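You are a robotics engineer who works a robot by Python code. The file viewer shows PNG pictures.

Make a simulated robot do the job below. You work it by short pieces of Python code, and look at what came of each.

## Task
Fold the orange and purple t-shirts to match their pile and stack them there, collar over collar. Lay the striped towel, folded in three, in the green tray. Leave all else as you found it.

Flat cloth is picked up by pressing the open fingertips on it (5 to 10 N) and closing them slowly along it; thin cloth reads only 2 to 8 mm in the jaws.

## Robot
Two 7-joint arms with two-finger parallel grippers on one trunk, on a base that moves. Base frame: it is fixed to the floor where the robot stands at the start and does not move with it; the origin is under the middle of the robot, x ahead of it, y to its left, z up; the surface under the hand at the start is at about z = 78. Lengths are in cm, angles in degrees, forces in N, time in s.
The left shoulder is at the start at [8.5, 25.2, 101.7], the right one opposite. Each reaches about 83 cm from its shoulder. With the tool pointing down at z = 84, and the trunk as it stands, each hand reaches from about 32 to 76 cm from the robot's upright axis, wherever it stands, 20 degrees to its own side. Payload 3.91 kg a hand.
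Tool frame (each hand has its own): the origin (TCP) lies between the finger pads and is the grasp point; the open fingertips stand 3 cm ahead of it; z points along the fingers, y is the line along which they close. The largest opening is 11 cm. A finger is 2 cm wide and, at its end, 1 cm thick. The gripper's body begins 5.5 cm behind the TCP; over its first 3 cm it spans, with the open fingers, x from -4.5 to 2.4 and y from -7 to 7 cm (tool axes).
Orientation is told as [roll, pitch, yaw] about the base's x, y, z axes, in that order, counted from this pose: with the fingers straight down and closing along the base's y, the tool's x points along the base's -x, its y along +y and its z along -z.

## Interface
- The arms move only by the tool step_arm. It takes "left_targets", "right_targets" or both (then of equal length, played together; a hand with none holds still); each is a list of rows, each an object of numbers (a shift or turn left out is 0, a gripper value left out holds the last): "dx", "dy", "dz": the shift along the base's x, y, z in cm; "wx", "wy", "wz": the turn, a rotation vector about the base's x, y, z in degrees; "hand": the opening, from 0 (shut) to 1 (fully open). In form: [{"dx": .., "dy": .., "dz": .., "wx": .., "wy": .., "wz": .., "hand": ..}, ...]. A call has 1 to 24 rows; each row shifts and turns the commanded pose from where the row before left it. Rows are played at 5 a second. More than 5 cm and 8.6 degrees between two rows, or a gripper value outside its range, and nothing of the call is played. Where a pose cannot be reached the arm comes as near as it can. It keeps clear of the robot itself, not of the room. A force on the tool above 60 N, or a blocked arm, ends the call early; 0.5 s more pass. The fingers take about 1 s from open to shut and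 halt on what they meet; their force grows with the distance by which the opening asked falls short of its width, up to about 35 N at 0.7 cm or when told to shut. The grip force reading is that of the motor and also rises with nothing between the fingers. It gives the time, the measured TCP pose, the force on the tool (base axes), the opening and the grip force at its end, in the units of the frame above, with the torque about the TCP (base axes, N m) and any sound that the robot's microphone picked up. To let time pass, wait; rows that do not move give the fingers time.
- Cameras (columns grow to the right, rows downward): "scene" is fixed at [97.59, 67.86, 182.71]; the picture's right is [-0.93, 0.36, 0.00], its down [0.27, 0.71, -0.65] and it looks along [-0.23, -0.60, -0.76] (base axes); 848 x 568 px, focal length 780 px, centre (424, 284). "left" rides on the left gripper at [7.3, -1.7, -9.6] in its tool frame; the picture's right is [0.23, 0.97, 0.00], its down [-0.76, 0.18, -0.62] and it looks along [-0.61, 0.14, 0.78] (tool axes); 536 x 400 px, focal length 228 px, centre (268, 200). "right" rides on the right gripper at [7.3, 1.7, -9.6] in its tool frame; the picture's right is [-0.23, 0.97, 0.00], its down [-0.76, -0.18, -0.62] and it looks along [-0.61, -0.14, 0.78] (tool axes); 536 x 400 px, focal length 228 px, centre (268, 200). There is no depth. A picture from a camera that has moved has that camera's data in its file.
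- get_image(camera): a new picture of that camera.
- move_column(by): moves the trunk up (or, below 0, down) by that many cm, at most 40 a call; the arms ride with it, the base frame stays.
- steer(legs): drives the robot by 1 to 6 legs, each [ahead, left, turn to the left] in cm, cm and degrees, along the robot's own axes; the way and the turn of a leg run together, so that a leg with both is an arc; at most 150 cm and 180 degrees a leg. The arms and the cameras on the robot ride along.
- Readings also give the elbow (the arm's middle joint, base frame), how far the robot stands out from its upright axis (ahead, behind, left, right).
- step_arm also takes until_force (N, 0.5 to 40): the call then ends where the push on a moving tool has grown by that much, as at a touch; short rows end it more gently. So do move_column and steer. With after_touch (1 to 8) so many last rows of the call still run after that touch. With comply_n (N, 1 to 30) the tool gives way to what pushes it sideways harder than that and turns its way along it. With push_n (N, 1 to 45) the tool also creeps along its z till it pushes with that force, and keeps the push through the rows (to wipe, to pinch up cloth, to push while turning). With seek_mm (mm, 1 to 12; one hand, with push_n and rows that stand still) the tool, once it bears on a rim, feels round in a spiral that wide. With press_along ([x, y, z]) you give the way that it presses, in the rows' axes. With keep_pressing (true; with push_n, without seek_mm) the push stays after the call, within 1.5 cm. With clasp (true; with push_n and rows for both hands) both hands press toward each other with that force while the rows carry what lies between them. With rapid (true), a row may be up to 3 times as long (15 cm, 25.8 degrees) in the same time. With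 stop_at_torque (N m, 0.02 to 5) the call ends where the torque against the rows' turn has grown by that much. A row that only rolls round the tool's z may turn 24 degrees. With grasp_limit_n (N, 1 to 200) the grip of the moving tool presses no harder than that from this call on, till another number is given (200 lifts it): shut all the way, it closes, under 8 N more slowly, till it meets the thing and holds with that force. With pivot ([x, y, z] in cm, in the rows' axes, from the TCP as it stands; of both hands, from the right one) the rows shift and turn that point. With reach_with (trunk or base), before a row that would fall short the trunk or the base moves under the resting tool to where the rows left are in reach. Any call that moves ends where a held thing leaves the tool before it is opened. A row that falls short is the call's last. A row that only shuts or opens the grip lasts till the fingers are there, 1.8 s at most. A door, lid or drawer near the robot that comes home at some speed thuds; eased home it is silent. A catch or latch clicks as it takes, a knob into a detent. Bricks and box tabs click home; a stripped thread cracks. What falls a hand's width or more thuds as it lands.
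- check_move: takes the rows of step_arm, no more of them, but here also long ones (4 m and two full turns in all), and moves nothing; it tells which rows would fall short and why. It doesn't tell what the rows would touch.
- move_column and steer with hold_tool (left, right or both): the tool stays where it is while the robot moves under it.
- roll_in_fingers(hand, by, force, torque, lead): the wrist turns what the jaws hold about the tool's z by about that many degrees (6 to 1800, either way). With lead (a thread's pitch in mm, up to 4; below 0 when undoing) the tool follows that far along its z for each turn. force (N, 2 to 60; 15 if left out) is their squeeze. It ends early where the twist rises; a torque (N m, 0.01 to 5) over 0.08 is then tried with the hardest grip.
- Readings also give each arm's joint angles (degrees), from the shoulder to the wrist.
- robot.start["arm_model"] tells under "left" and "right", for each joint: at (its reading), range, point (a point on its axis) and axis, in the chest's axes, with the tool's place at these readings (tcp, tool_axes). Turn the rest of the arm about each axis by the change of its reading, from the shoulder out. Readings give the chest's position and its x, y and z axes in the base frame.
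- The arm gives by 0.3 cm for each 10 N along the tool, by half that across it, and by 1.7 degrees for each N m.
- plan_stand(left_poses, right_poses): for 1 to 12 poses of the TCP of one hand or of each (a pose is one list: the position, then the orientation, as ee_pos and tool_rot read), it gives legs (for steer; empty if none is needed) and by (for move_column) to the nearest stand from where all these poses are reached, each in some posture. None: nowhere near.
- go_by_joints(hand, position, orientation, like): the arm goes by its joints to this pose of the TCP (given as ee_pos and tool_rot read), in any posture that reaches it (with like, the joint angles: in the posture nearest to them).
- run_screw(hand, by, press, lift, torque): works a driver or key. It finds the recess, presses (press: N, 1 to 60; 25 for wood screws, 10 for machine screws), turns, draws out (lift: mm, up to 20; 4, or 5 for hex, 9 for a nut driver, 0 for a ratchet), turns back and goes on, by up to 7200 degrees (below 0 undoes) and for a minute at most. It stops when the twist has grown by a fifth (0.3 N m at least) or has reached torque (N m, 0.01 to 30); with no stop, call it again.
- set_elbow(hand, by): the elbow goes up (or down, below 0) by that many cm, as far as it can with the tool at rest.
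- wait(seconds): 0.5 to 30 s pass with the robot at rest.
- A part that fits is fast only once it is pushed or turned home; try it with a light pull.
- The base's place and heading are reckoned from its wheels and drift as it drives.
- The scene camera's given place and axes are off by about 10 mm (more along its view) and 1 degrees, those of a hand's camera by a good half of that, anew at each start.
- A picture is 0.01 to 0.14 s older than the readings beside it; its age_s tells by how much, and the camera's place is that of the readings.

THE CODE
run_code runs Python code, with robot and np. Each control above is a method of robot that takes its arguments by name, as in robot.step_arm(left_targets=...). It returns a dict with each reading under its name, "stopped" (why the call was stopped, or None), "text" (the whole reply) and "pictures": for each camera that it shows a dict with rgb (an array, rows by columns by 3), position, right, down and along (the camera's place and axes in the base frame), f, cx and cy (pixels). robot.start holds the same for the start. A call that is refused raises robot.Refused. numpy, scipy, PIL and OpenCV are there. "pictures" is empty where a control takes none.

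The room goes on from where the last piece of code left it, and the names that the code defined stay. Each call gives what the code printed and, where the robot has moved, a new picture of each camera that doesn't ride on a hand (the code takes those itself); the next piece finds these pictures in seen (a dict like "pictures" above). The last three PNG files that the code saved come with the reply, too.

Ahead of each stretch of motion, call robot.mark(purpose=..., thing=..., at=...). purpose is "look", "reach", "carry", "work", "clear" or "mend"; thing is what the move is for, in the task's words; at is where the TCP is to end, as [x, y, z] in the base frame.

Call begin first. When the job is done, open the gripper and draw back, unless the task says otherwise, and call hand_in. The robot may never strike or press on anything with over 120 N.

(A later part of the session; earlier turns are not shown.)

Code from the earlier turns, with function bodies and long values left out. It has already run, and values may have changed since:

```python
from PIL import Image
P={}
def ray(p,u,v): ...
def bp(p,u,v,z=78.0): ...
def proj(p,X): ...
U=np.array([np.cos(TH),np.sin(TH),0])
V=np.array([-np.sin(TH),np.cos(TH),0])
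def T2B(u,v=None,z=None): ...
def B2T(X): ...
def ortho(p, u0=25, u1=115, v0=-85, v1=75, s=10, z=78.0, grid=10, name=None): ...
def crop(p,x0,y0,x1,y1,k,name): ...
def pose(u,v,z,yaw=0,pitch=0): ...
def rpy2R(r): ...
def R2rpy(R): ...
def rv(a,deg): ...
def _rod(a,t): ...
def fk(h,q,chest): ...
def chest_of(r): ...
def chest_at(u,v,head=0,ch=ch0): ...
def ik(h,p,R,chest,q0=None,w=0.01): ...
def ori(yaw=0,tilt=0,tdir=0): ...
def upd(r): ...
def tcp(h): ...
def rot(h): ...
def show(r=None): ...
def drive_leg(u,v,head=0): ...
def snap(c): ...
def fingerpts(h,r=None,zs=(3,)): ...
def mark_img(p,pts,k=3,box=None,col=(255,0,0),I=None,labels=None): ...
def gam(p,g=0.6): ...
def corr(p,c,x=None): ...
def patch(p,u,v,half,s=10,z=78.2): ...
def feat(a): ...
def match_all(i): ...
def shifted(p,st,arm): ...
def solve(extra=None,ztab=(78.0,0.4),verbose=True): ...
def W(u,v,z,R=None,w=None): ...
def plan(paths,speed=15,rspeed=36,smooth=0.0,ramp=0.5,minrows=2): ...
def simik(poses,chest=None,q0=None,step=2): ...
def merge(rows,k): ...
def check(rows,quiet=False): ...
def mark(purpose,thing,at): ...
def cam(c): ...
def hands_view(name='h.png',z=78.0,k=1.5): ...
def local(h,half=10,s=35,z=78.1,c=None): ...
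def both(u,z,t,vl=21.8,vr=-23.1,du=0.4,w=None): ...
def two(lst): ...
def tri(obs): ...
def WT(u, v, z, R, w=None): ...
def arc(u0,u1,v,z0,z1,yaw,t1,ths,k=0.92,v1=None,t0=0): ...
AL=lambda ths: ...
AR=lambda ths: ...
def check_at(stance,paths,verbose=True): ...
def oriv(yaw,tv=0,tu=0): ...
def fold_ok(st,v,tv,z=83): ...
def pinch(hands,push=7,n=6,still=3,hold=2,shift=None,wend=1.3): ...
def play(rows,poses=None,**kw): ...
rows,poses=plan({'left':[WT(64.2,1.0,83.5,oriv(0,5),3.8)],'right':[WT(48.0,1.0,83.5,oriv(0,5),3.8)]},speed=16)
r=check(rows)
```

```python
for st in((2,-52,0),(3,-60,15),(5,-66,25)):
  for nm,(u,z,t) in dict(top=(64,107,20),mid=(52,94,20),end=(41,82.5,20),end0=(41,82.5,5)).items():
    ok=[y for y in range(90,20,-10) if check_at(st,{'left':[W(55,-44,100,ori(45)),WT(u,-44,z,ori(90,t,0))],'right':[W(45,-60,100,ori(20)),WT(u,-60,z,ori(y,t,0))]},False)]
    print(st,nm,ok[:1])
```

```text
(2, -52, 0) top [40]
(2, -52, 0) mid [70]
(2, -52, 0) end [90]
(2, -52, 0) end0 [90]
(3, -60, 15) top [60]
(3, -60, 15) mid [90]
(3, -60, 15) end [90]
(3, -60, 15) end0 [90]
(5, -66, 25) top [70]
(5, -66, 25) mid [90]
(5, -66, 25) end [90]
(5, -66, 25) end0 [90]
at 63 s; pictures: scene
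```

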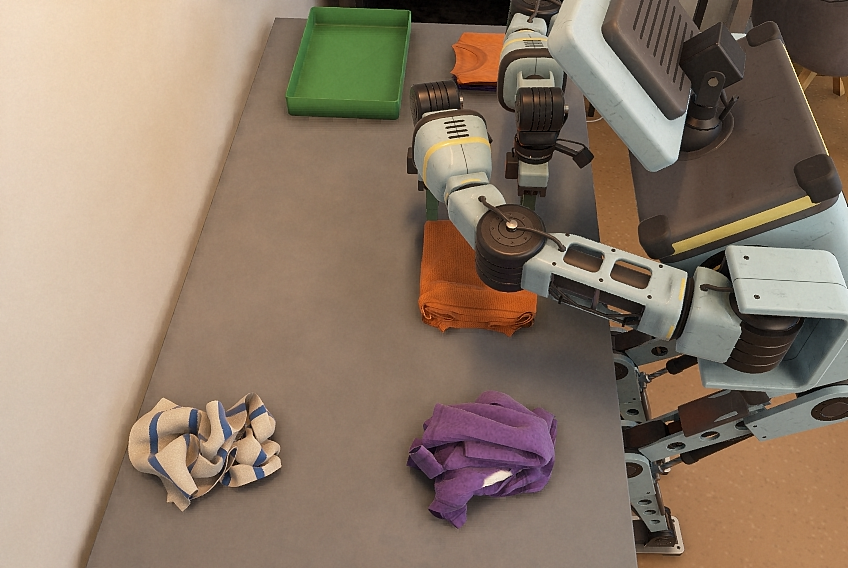

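```python
rows,poses=plan({'left':[WT(64.2,1.1,79.5,oriv(0,6),3.8)],'right':[WT(48.0,1.1,79.7,oriv(-15,6),3.8)]},speed=8,ramp=0.3)
play(rows,poses); show()
r=pinch(['left','right'],n=6,push=8,still=4,hold=3,shift={'left':1.4*V,'right':1.4*B2T(oriv(-15)[:,1])[0]*U+1.35*V},wend=1.6); show()
hands_view(z=78.4)
```

```text
t 64.2 stopped None base T [12.6 13.3] head -0.2 chest [22.98, 3.94, 103.03]
  left T [64.18  0.77 82.48] rpy [6.1, 0.1, -25.1] F [ 0.1 -0.3 -0.1] w 3.94 g 0.1 q [121.3, -14.5, -85.7, 58.5, -97.2, 98.5, -107.6]
  right T [48.05  0.8  82.67] rpy [5.8, 1.5, -39.8] F [-0.5 -0.1  0.2] w 3.92 g 0.2 q [119.3, 41.9, -85.1, 136.7, -92.3, 87.9, -70.5]
t 66.9 stopped None base T [12.6 13.3] head -0.2 chest [22.9, 3.97, 103.04]
  left T [64.04  2.17 81.82] rpy [6.1, -0.2, -25.2] F [ 0.1 -1.9  7.9] w 0.74 g 27.7 q [120.6, -11.4, -86.2, 63.0, -97.5, 98.0, -106.3]
  right T [48.38  2.28 81.98] rpy [5.8, 1.3, -39.7] F [-0.7 -2.1  7.8] w 0.7 g 10.4 q [118.4, 38.8, -85.7, 134.9, -94.1, 87.8, -69.3]
at 67 s; pictures: scene, h.png
```

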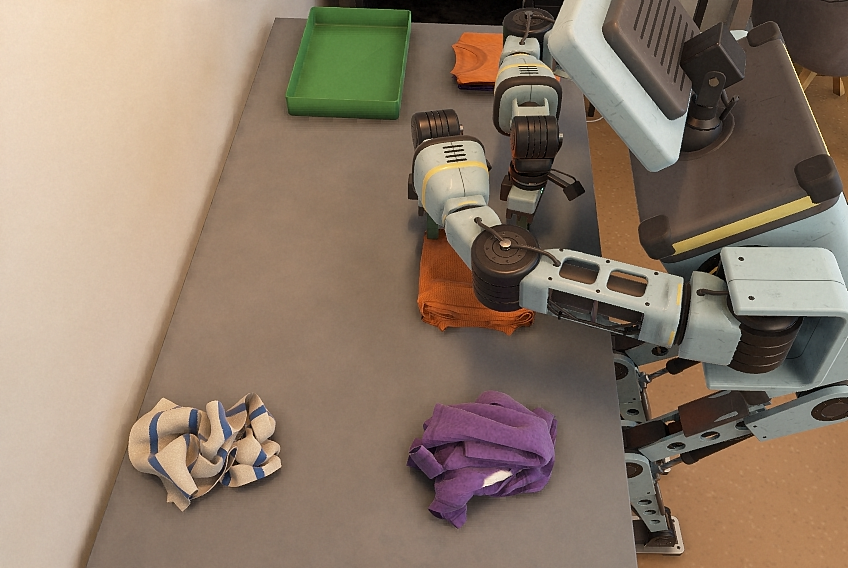

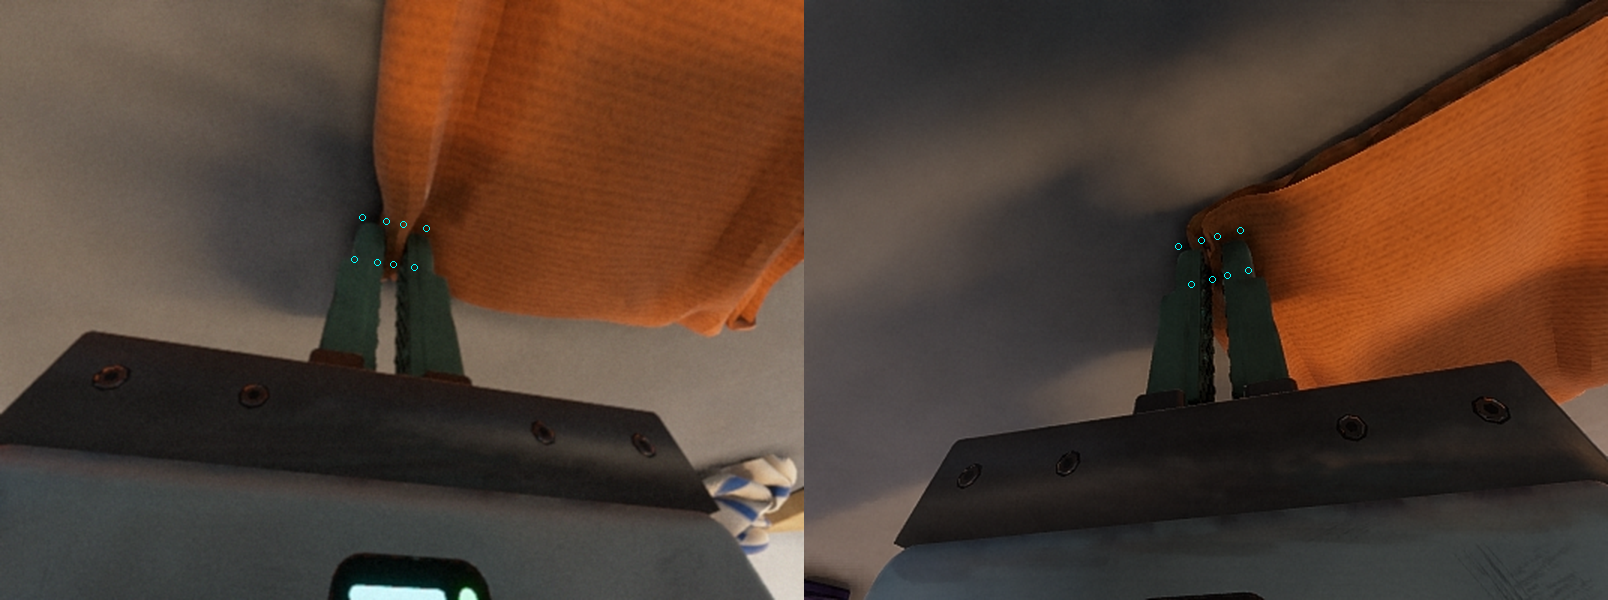

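```python
def pair(cu,cv,z,ang,sep=15.8,tilt=0,yl=None,yr=None,w=None,dz=0.2):
    # ang: turn of the line between the hands; 0: left far, right near; 90: side by side
    d=np.array([np.cos(np.radians(ang)),np.sin(np.radians(ang))])*sep/2
    yl=ang if yl is None else yl; yr=ang-15 if yr is None else yr
    return WT(cu+d[0],cv+d[1],z,ori(yl,tilt,0),w),WT(cu-d[0],cv-d[1],z+dz,ori(yr,tilt,0),w)
rows,poses=plan(two([pair(56.2,5,86,0),pair(57,13,97,0),pair(58,15,103,12),pair(59,14,106.5,45,tilt=8),pair(59,12,107,72,tilt=15,yr=52)]),speed=14,smooth=0.2)
simik(poses,step=3); r=check(rows)
if 'every row' in r['text']:
    mark('carry','orange t-shirt',T2B(41,-44,85))
    play(rows,poses); show(); hands_view()
    S=cam('scene'); crop(S,300,80,600,380,3,'c1.png')
```

```text
left rows 22 end q [148.  20. -73.  95. -79. 109. -30.] elbow [ 50.  47. 116.] bad []
right rows 22 end q [ 147.   24.  -67.  106.  -75.  113. -146.] elbow [ 49. -23. 115.] bad []
check(k=1): every row is in reach
t 71.6 stopped None base T [12.6 13.3] head -0.2 chest [22.99, 3.93, 102.85]
  left T [ 60.8   19.67 109.45] rpy [-14.2, -4.3, 47.7] F [ 0.3 -0.1 -0.4] w 0.63 g 23.5 q [159.1, 22.3, -86.9, 95.4, -70.9, 98.2, -32.8]
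  right T [ 55.8    4.49 109.77] rpy [-12.2, -8.7, 28.0] F [-0.5  0.2 -0.7] w 0.6 g 7.4 q [151.3, 25.6, -72.0, 106.0, -72.9, 109.2, -147.2]
at 72 s; pictures: scene, h.png, c1.png
```

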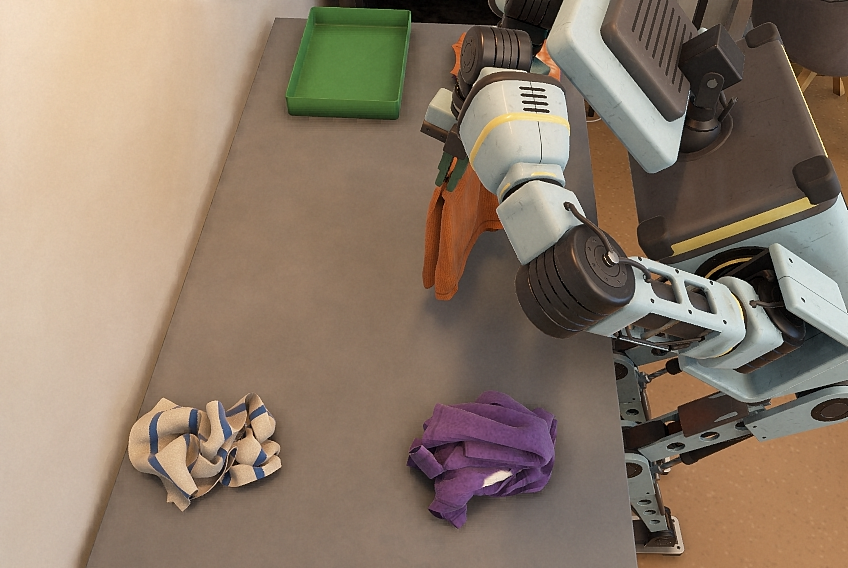

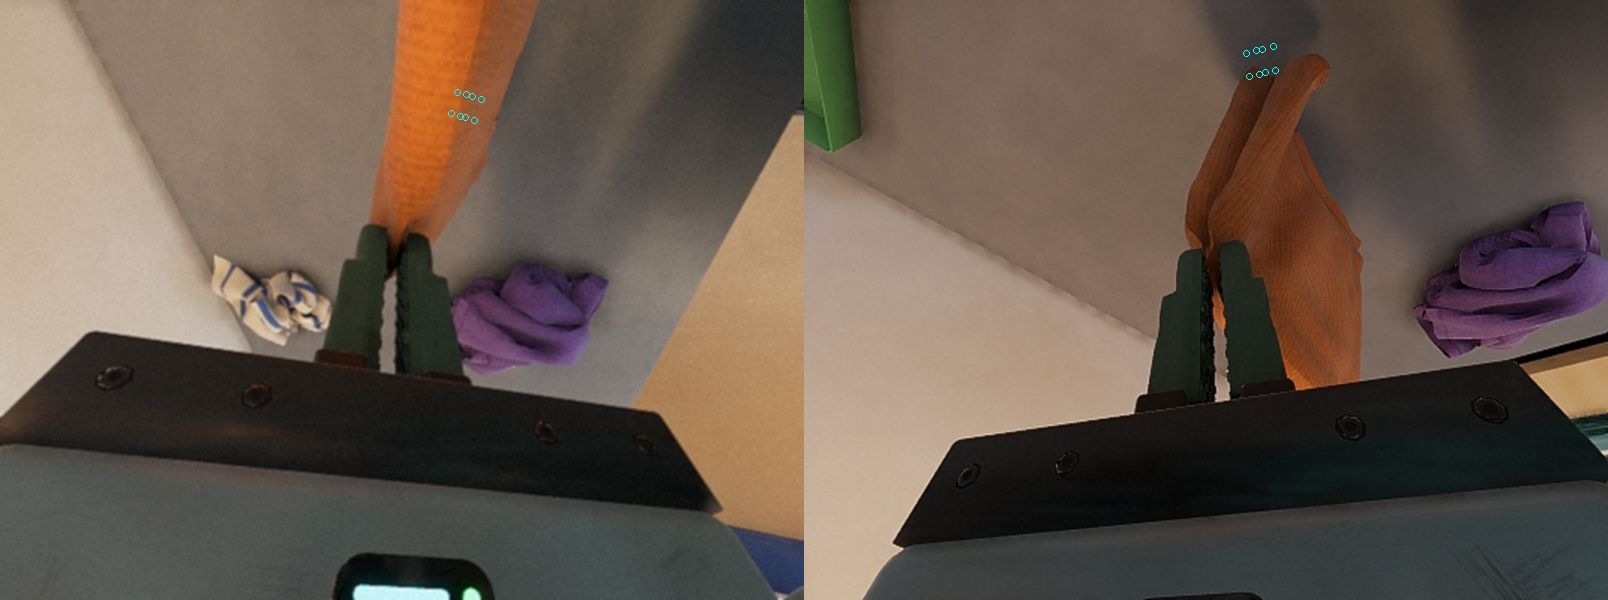

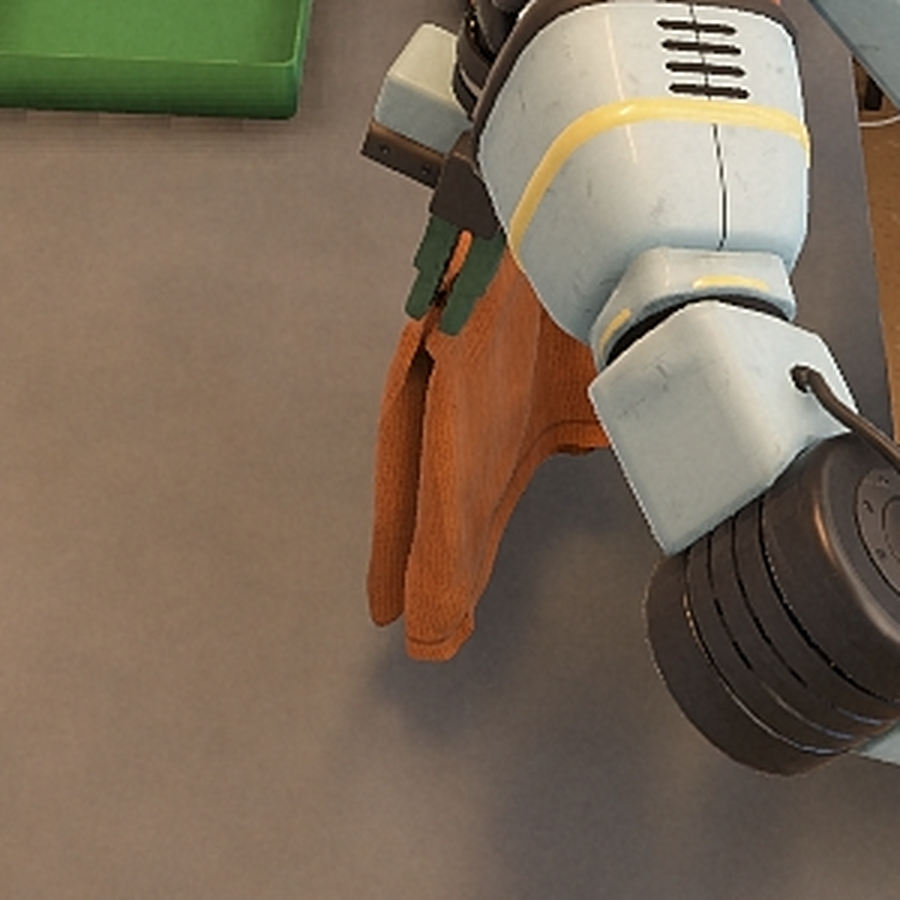

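```python
leg=drive_leg(3,-62,18); print(leg)
r=upd(robot.steer(legs=[leg])); print(r['stopped']); show(); hands_view(z=81)
S=cam('scene'); crop(S,380,0,640,180,4,'c1.png')
a=np.array(ortho(corr(P['left'],'left'),32,72,-70,-34,s=20,z=80.8,grid=2)); b=np.array(ortho(corr(P['right'],'right'),32,72,-70,-34,s=20,z=80.8,grid=2))
Image.fromarray(np.hstack([a,b])).save('o0.png')
```

```text
[-21.202187373494343, -73.22142748746015, 18.200000000000003]
None
t 79.2 stopped None base T [  3.5 -64.1] head 17.7 chest [-17.21, -60.41, 102.83]
  left T [ 47.51 -43.26 109.47] rpy [-14.2, -4.3, 65.3] F [ 0.1 -0.  -0.6] w 0.62 g 23.2 q [159.1, 22.3, -86.9, 95.3, -70.8, 98.2, -33.0]
  right T [ 47.36 -59.23 109.8 ] rpy [-11.9, -9.0, 45.6] F [-0.4 -0.1 -0.7] w 0.6 g 7.4 q [151.2, 25.7, -71.9, 106.0, -72.9, 108.9, -147.1]
at 80 s; pictures: scene, h.png, c1.png, o0.png
```

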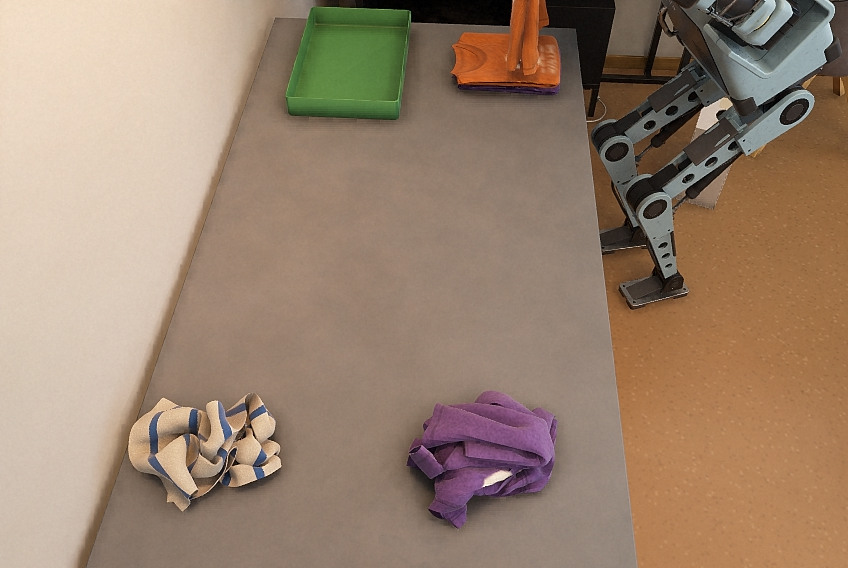

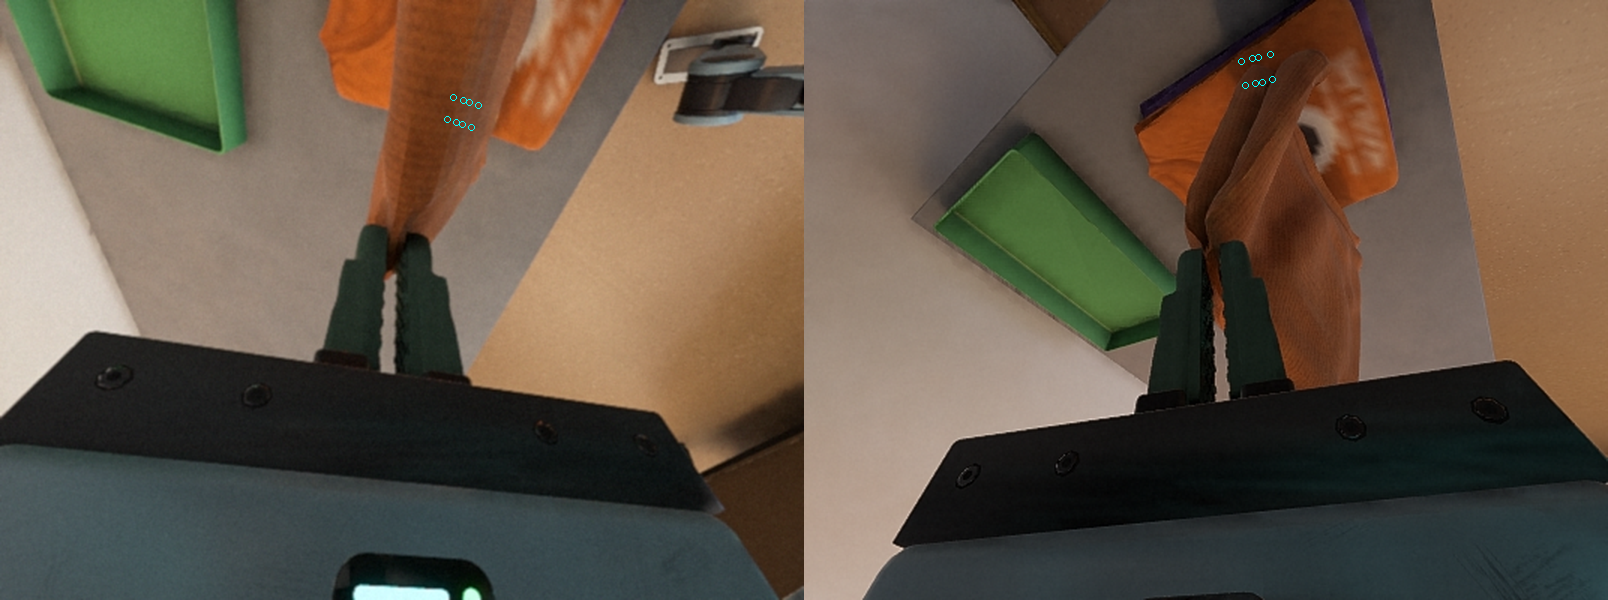

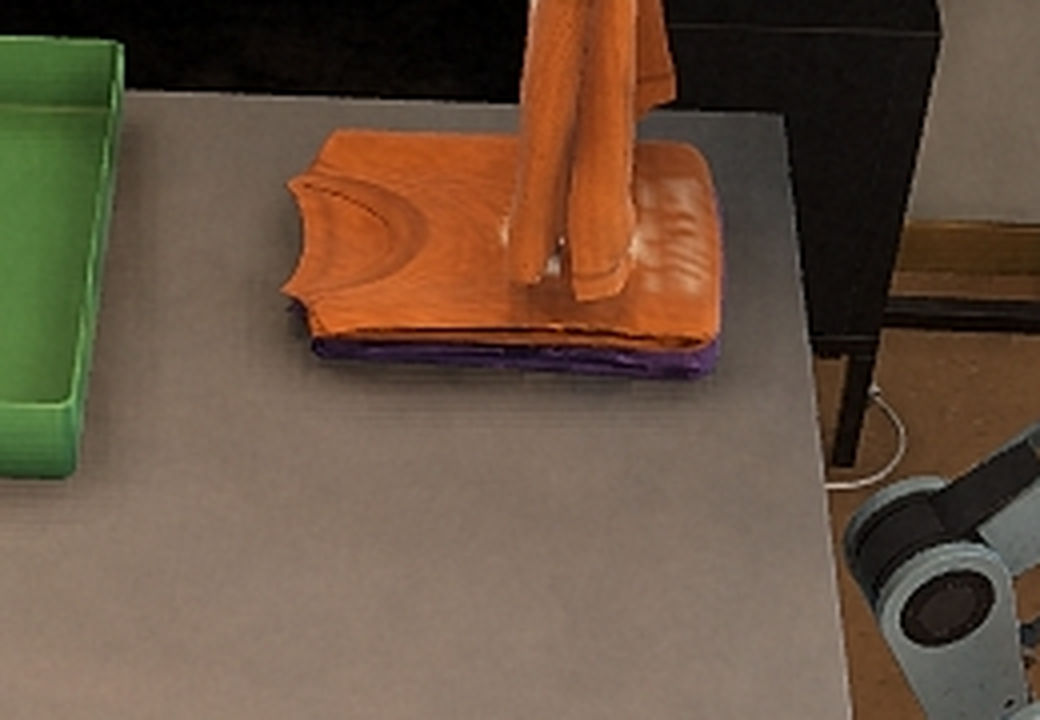

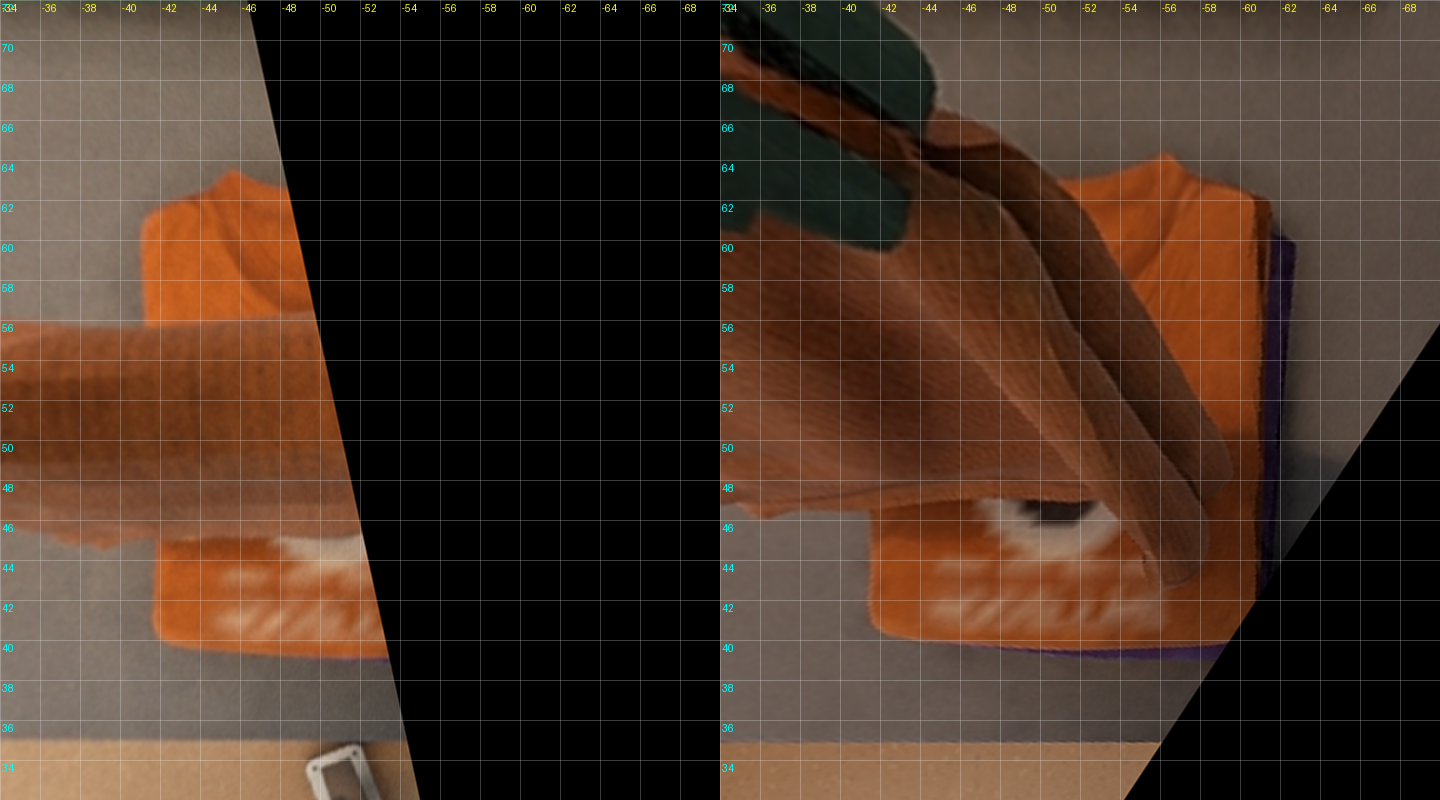

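```python
def on_v(p,px,py,v):
    o,d=ray(p,px,py); t=(v-o@V)/(d@V); return B2T(o+t*d).round(1)
print('hem corner',on_v(S,530,74.5,-42),'shoulder',on_v(S,512,71,-42),'bag',B2T(bp(S,712,209,0)).round(0),B2T(bp(S,688,202,0)).round(0))
crop(S,590,0,848,320,3,'c1.png')
cv_=-51.2
path=[pair(57,cv_,107,90,tilt=15,yr=68),pair(66,cv_,105.5,90,tilt=15,yr=60),pair(64,cv_,102.3,90,tilt=15,yr=62),pair(59,cv_,99,90,tilt=15,yr=70),pair(50,cv_,91,90,tilt=18,yr=75),pair(41.7,cv_,82.2,90,tilt=22,yr=75)]
rows,poses=plan(two(path),speed=11,smooth=0.15)
simik(poses,step=3); r=check(rows)
```

```text
hem corner [ 46.  -42.   83.2] shoulder [ 49.9 -42.   83.9] bag [-24. -91.   0.] [-17. -94.  -0.]
left rows 27 end q [ 139.   33. -102.  135. -107.   77.   -3.] elbow [ 26. -14. 108.] bad []
right rows 27 end q [ 131.   19.  -93.  135. -102.  100. -123.] elbow [ 52. -83. 105.] bad []
check(k=2): every row is in reach
at 80 s; pictures: scene, c1.png
```

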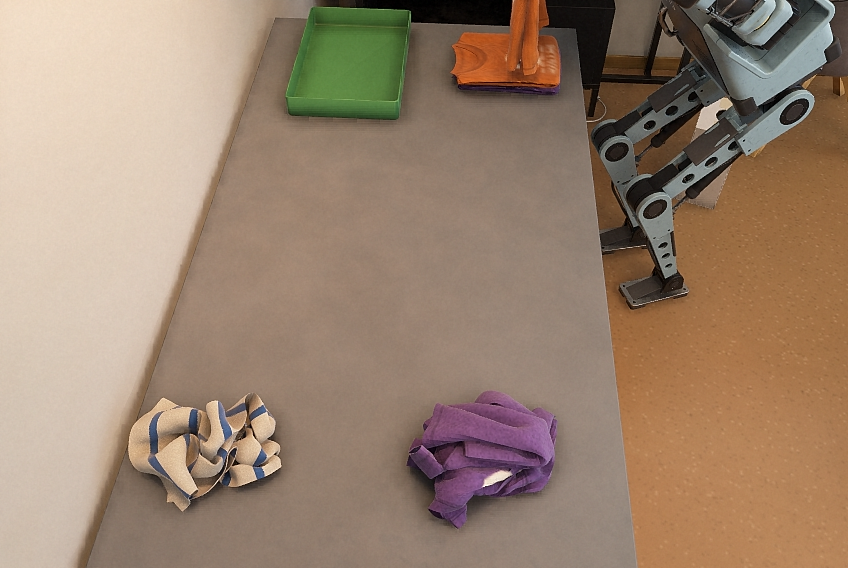

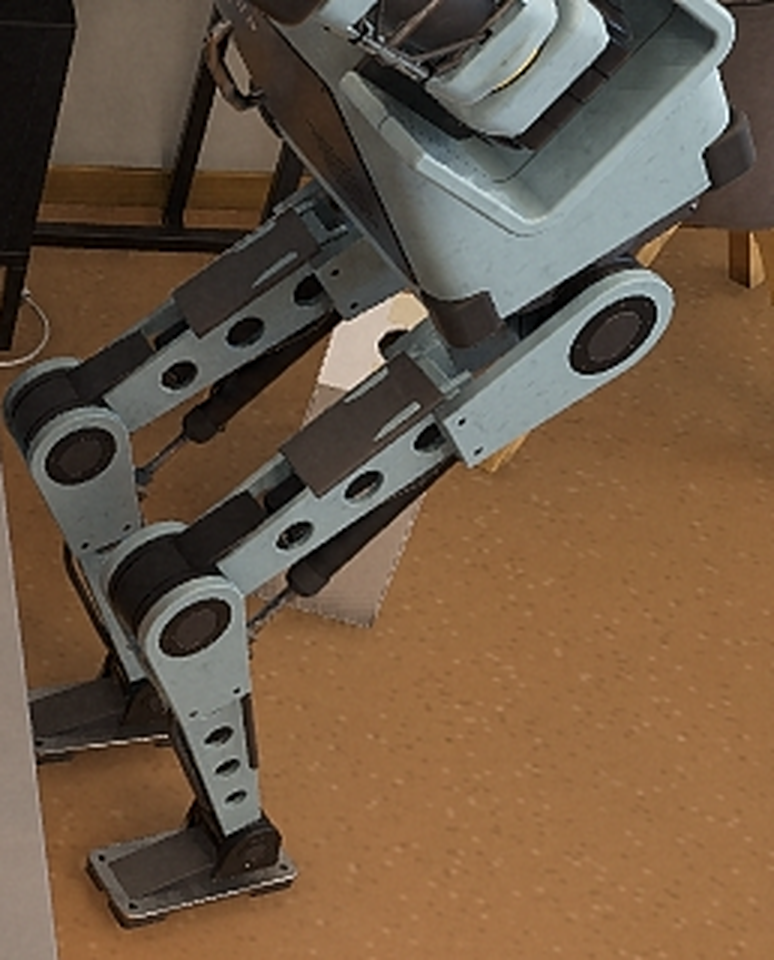

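```python
path=[pair(58,cv_,107.5,90,tilt=15,yr=68),pair(68,cv_,106.5,90,tilt=15,yr=58),pair(65,cv_,103.7,90,tilt=15,yr=61),pair(60,cv_,100.8,90,tilt=15,yr=69),pair(56,cv_,97.3,90,tilt=16,yr=74)]
rows,poses=plan(two(path),speed=11,smooth=0.12)
simik(poses,step=3); r=check(rows)
if 'every row' in r['text']:
    play(rows,poses); show(); hands_view(z=81)
    S=cam('scene'); crop(S,400,0,600,130,5,'c1.png')
```

```text
left rows 19 end q [148.  20. -93.  90. -81.  86. -37.] elbow [ 29. -21. 114.] bad []
right rows 19 end q [ 140.   28.  -79.  104.  -88.  106. -160.] elbow [ 51. -89. 110.] bad []
check(k=1): every row is in reach
t 83.8 stopped None base T [  3.5 -64.2] head 17.7 chest [-17.27, -60.45, 102.9]
  left T [ 55.14 -43.3  100.13] rpy [-16.3, 0.2, 65.1] F [-0.  -0.2 -0.1] w 0.62 g 23.1 q [147.9, 20.0, -92.2, 90.5, -81.1, 85.5, -36.5]
  right T [ 55.17 -59.14 100.34] rpy [-15.5, -4.6, 49.5] F [-0.8 -0.2 -0.3] w 0.6 g 6.9 q [144.0, 28.3, -83.9, 104.5, -85.9, 101.4, -160.3]
at 84 s; pictures: scene, h.png, c1.png
```

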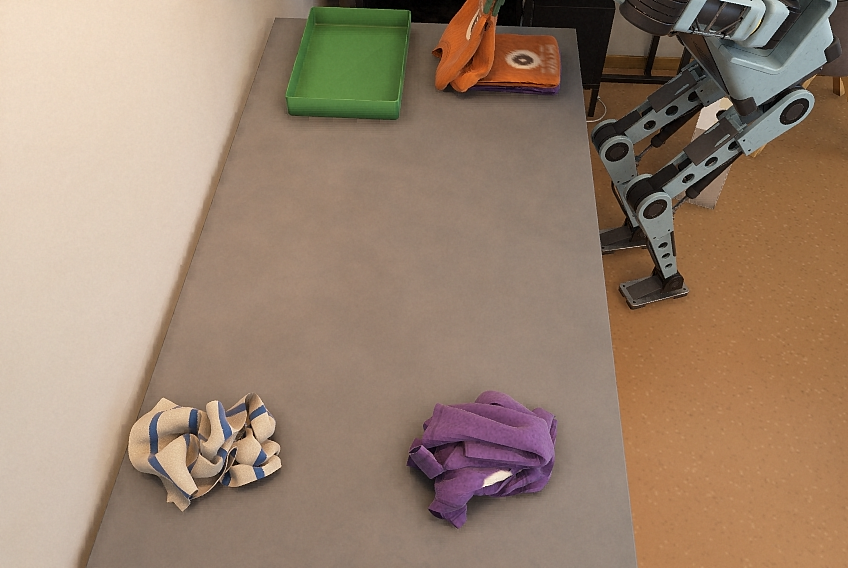

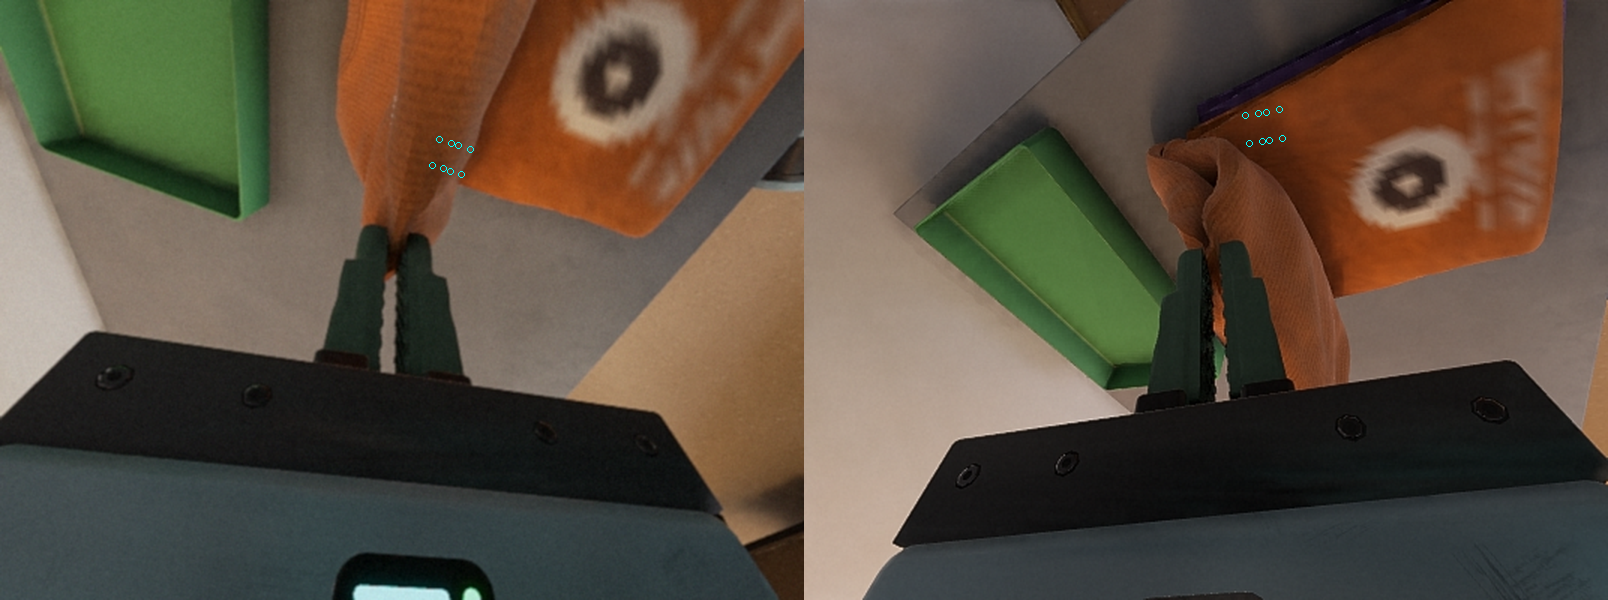

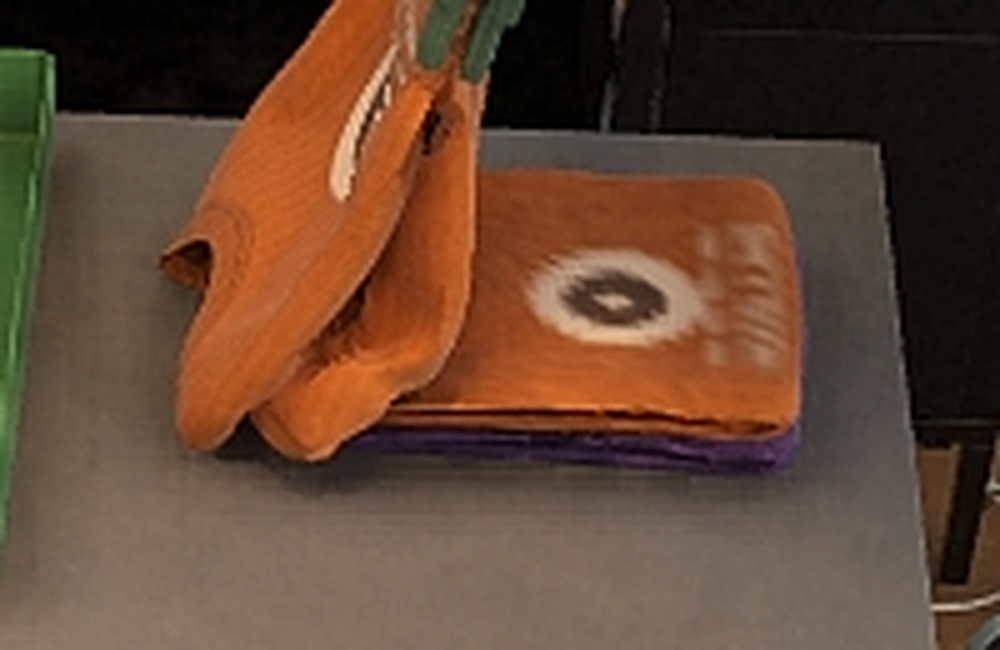

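```python
cv_=-51.5
path=[pair(49,cv_,91.5,90,tilt=19,yr=75),pair(44.5,cv_,86.3,90,tilt=22,yr=75),pair(42.0,cv_,82.6,90,tilt=24,yr=75)]
rows,poses=plan(two(path),speed=9,smooth=0.12)
simik(poses,step=3); r=check(rows)
if 'every row' in r['text']:
    play(rows,poses); show(); hands_view(z=81)
    S=cam('scene'); crop(S,400,0,600,130,5,'c1.png')
    a=np.array(ortho(corr(P['left'],'left'),32,72,-70,-34,s=20,z=82,grid=2)); b=np.array(ortho(corr(P['right'],'right'),32,72,-70,-34,s=20,z=82,grid=2))
    Image.fromarray(np.hstack([a,b])).save('o0.png')
```

```text
left rows 15 end q [ 139.   33. -102.  135. -109.   77.   -2.] elbow [ 26. -14. 108.] bad []
right rows 15 end q [ 134.   19.  -95.  136. -102.   99. -121.] elbow [ 52. -83. 107.] bad []
check(k=1): every row is in reach
  !! off left 0.57 0.8
t 87.6 stopped None base T [  3.5 -64.2] head 17.7 chest [-17.25, -60.45, 102.82]
  left T [ 40.97 -43.65  85.88] rpy [-24.8, -0.1, 65.3] F [ 3.6 -0.1  9.9] w 0.69 g 25.8 q [140.9, 32.5, -102.5, 135.4, -108.4, 76.2, -1.1]
  right T [ 40.81 -59.34  85.81] rpy [-23.6, -6.0, 51.6] F [ 1.6 -0.5  6.4] w 0.72 g 10.7 q [135.5, 18.7, -95.5, 135.6, -101.7, 98.3, -121.5]
at 88 s; pictures: scene, h.png, c1.png, o0.png
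```

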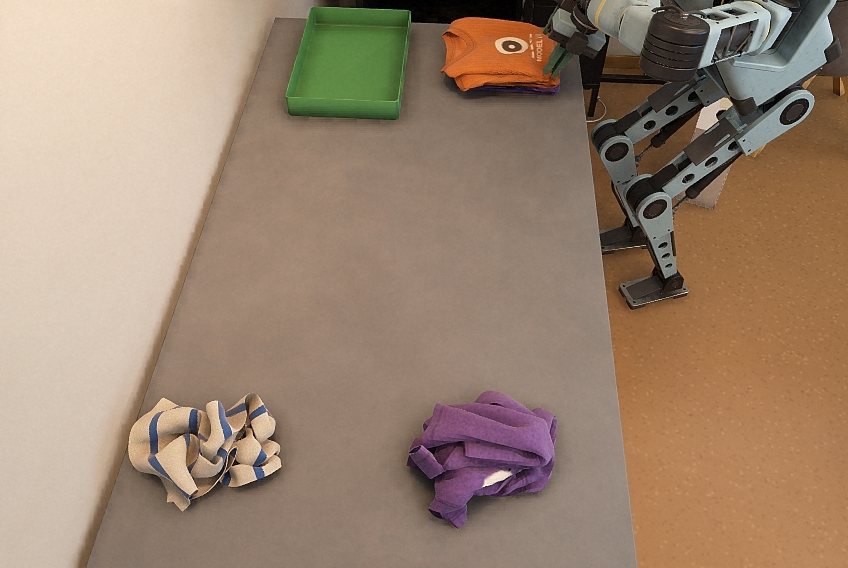

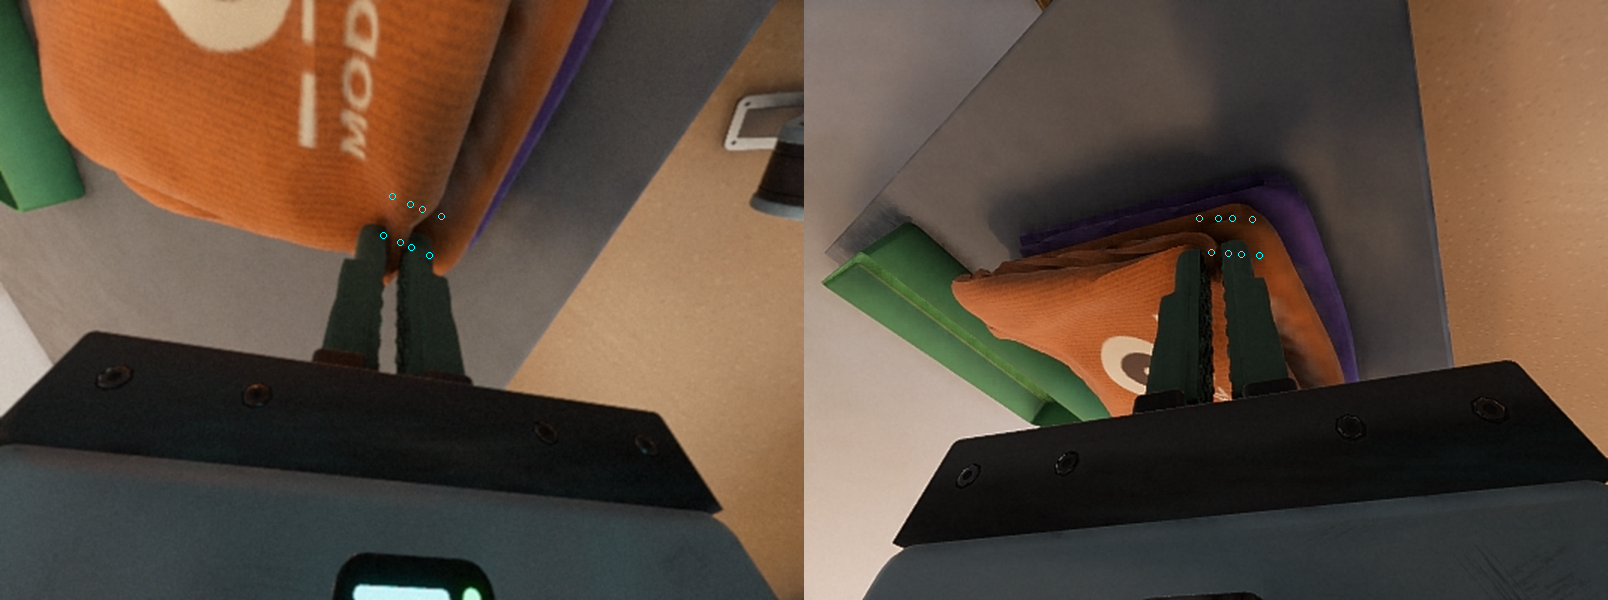

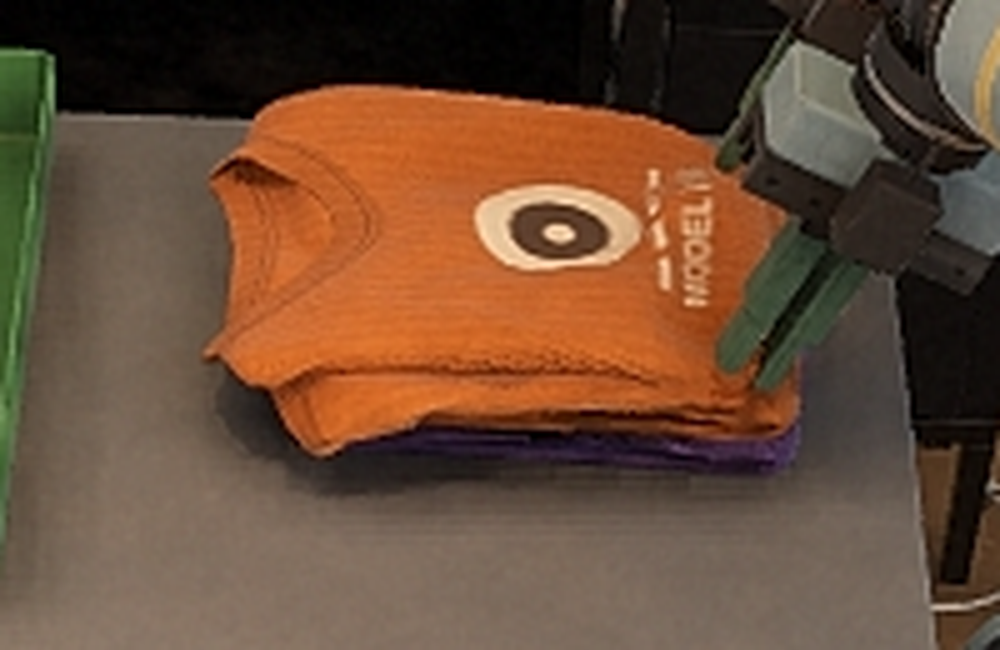

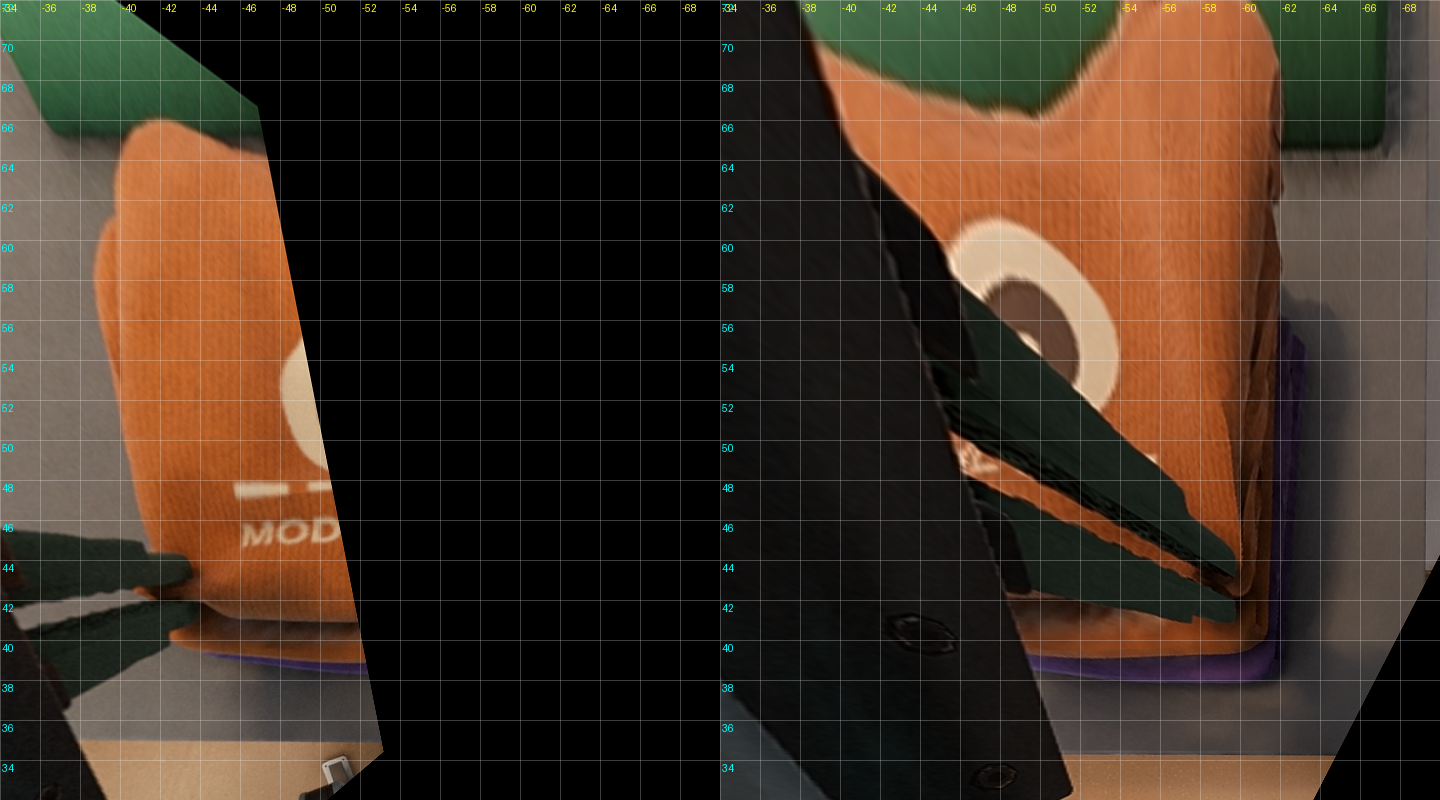

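```python
print(B2T(bp(S,441.6,71,84)).round(1),B2T(bp(S,442,36,85)).round(1),'pile',B2T(bp(S,451,73,81)).round(1),B2T(bp(S,451.5,46,81)).round(1))
path=[pair(42,cv_,83.9,90,tilt=24,yr=75),pair(40.3,cv_,83.7,90,tilt=24,yr=75)]
rows,poses=plan(two(path),speed=5,ramp=.3)
simik(poses,step=3); r=check(rows)
if 'every row' in r['text']:
    play(rows,poses); show(); hands_view(z=82)
    S=cam('scene'); crop(S,400,0,600,130,5,'c1.png')
```

```text
[ 65.  -40.8  84. ] [ 65.5 -52.7  85. ] pile [ 63.  -44.6  81. ] [ 63.4 -55.1  81. ]
left rows 5 end q [ 142.   34. -102.  139. -107.   77.    0.] elbow [ 26. -14. 110.] bad []
right rows 5 end q [ 136.   17.  -94.  137.  -99.   99. -118.] elbow [ 52. -82. 108.] bad []
check(k=1): every row is in reach
t 89.0 stopped None base T [  3.5 -64.2] head 17.7 chest [-17.22, -60.44, 102.81]
  left T [ 38.96 -43.53  86.15] rpy [-23.4, 0.1, 65.2] F [ 2.6 -0.3  4.7] w 0.65 g 25.0 q [141.3, 33.7, -101.6, 138.5, -106.4, 77.2, 0.2]
  right T [ 39.07 -59.44  86.41] rpy [-22.8, -5.7, 51.3] F [-0.4  0.   0. ] w 0.59 g 6.5 q [135.9, 17.0, -93.7, 137.1, -98.9, 99.3, -118.3]
at 89 s; pictures: scene, h.png, c1.png
```

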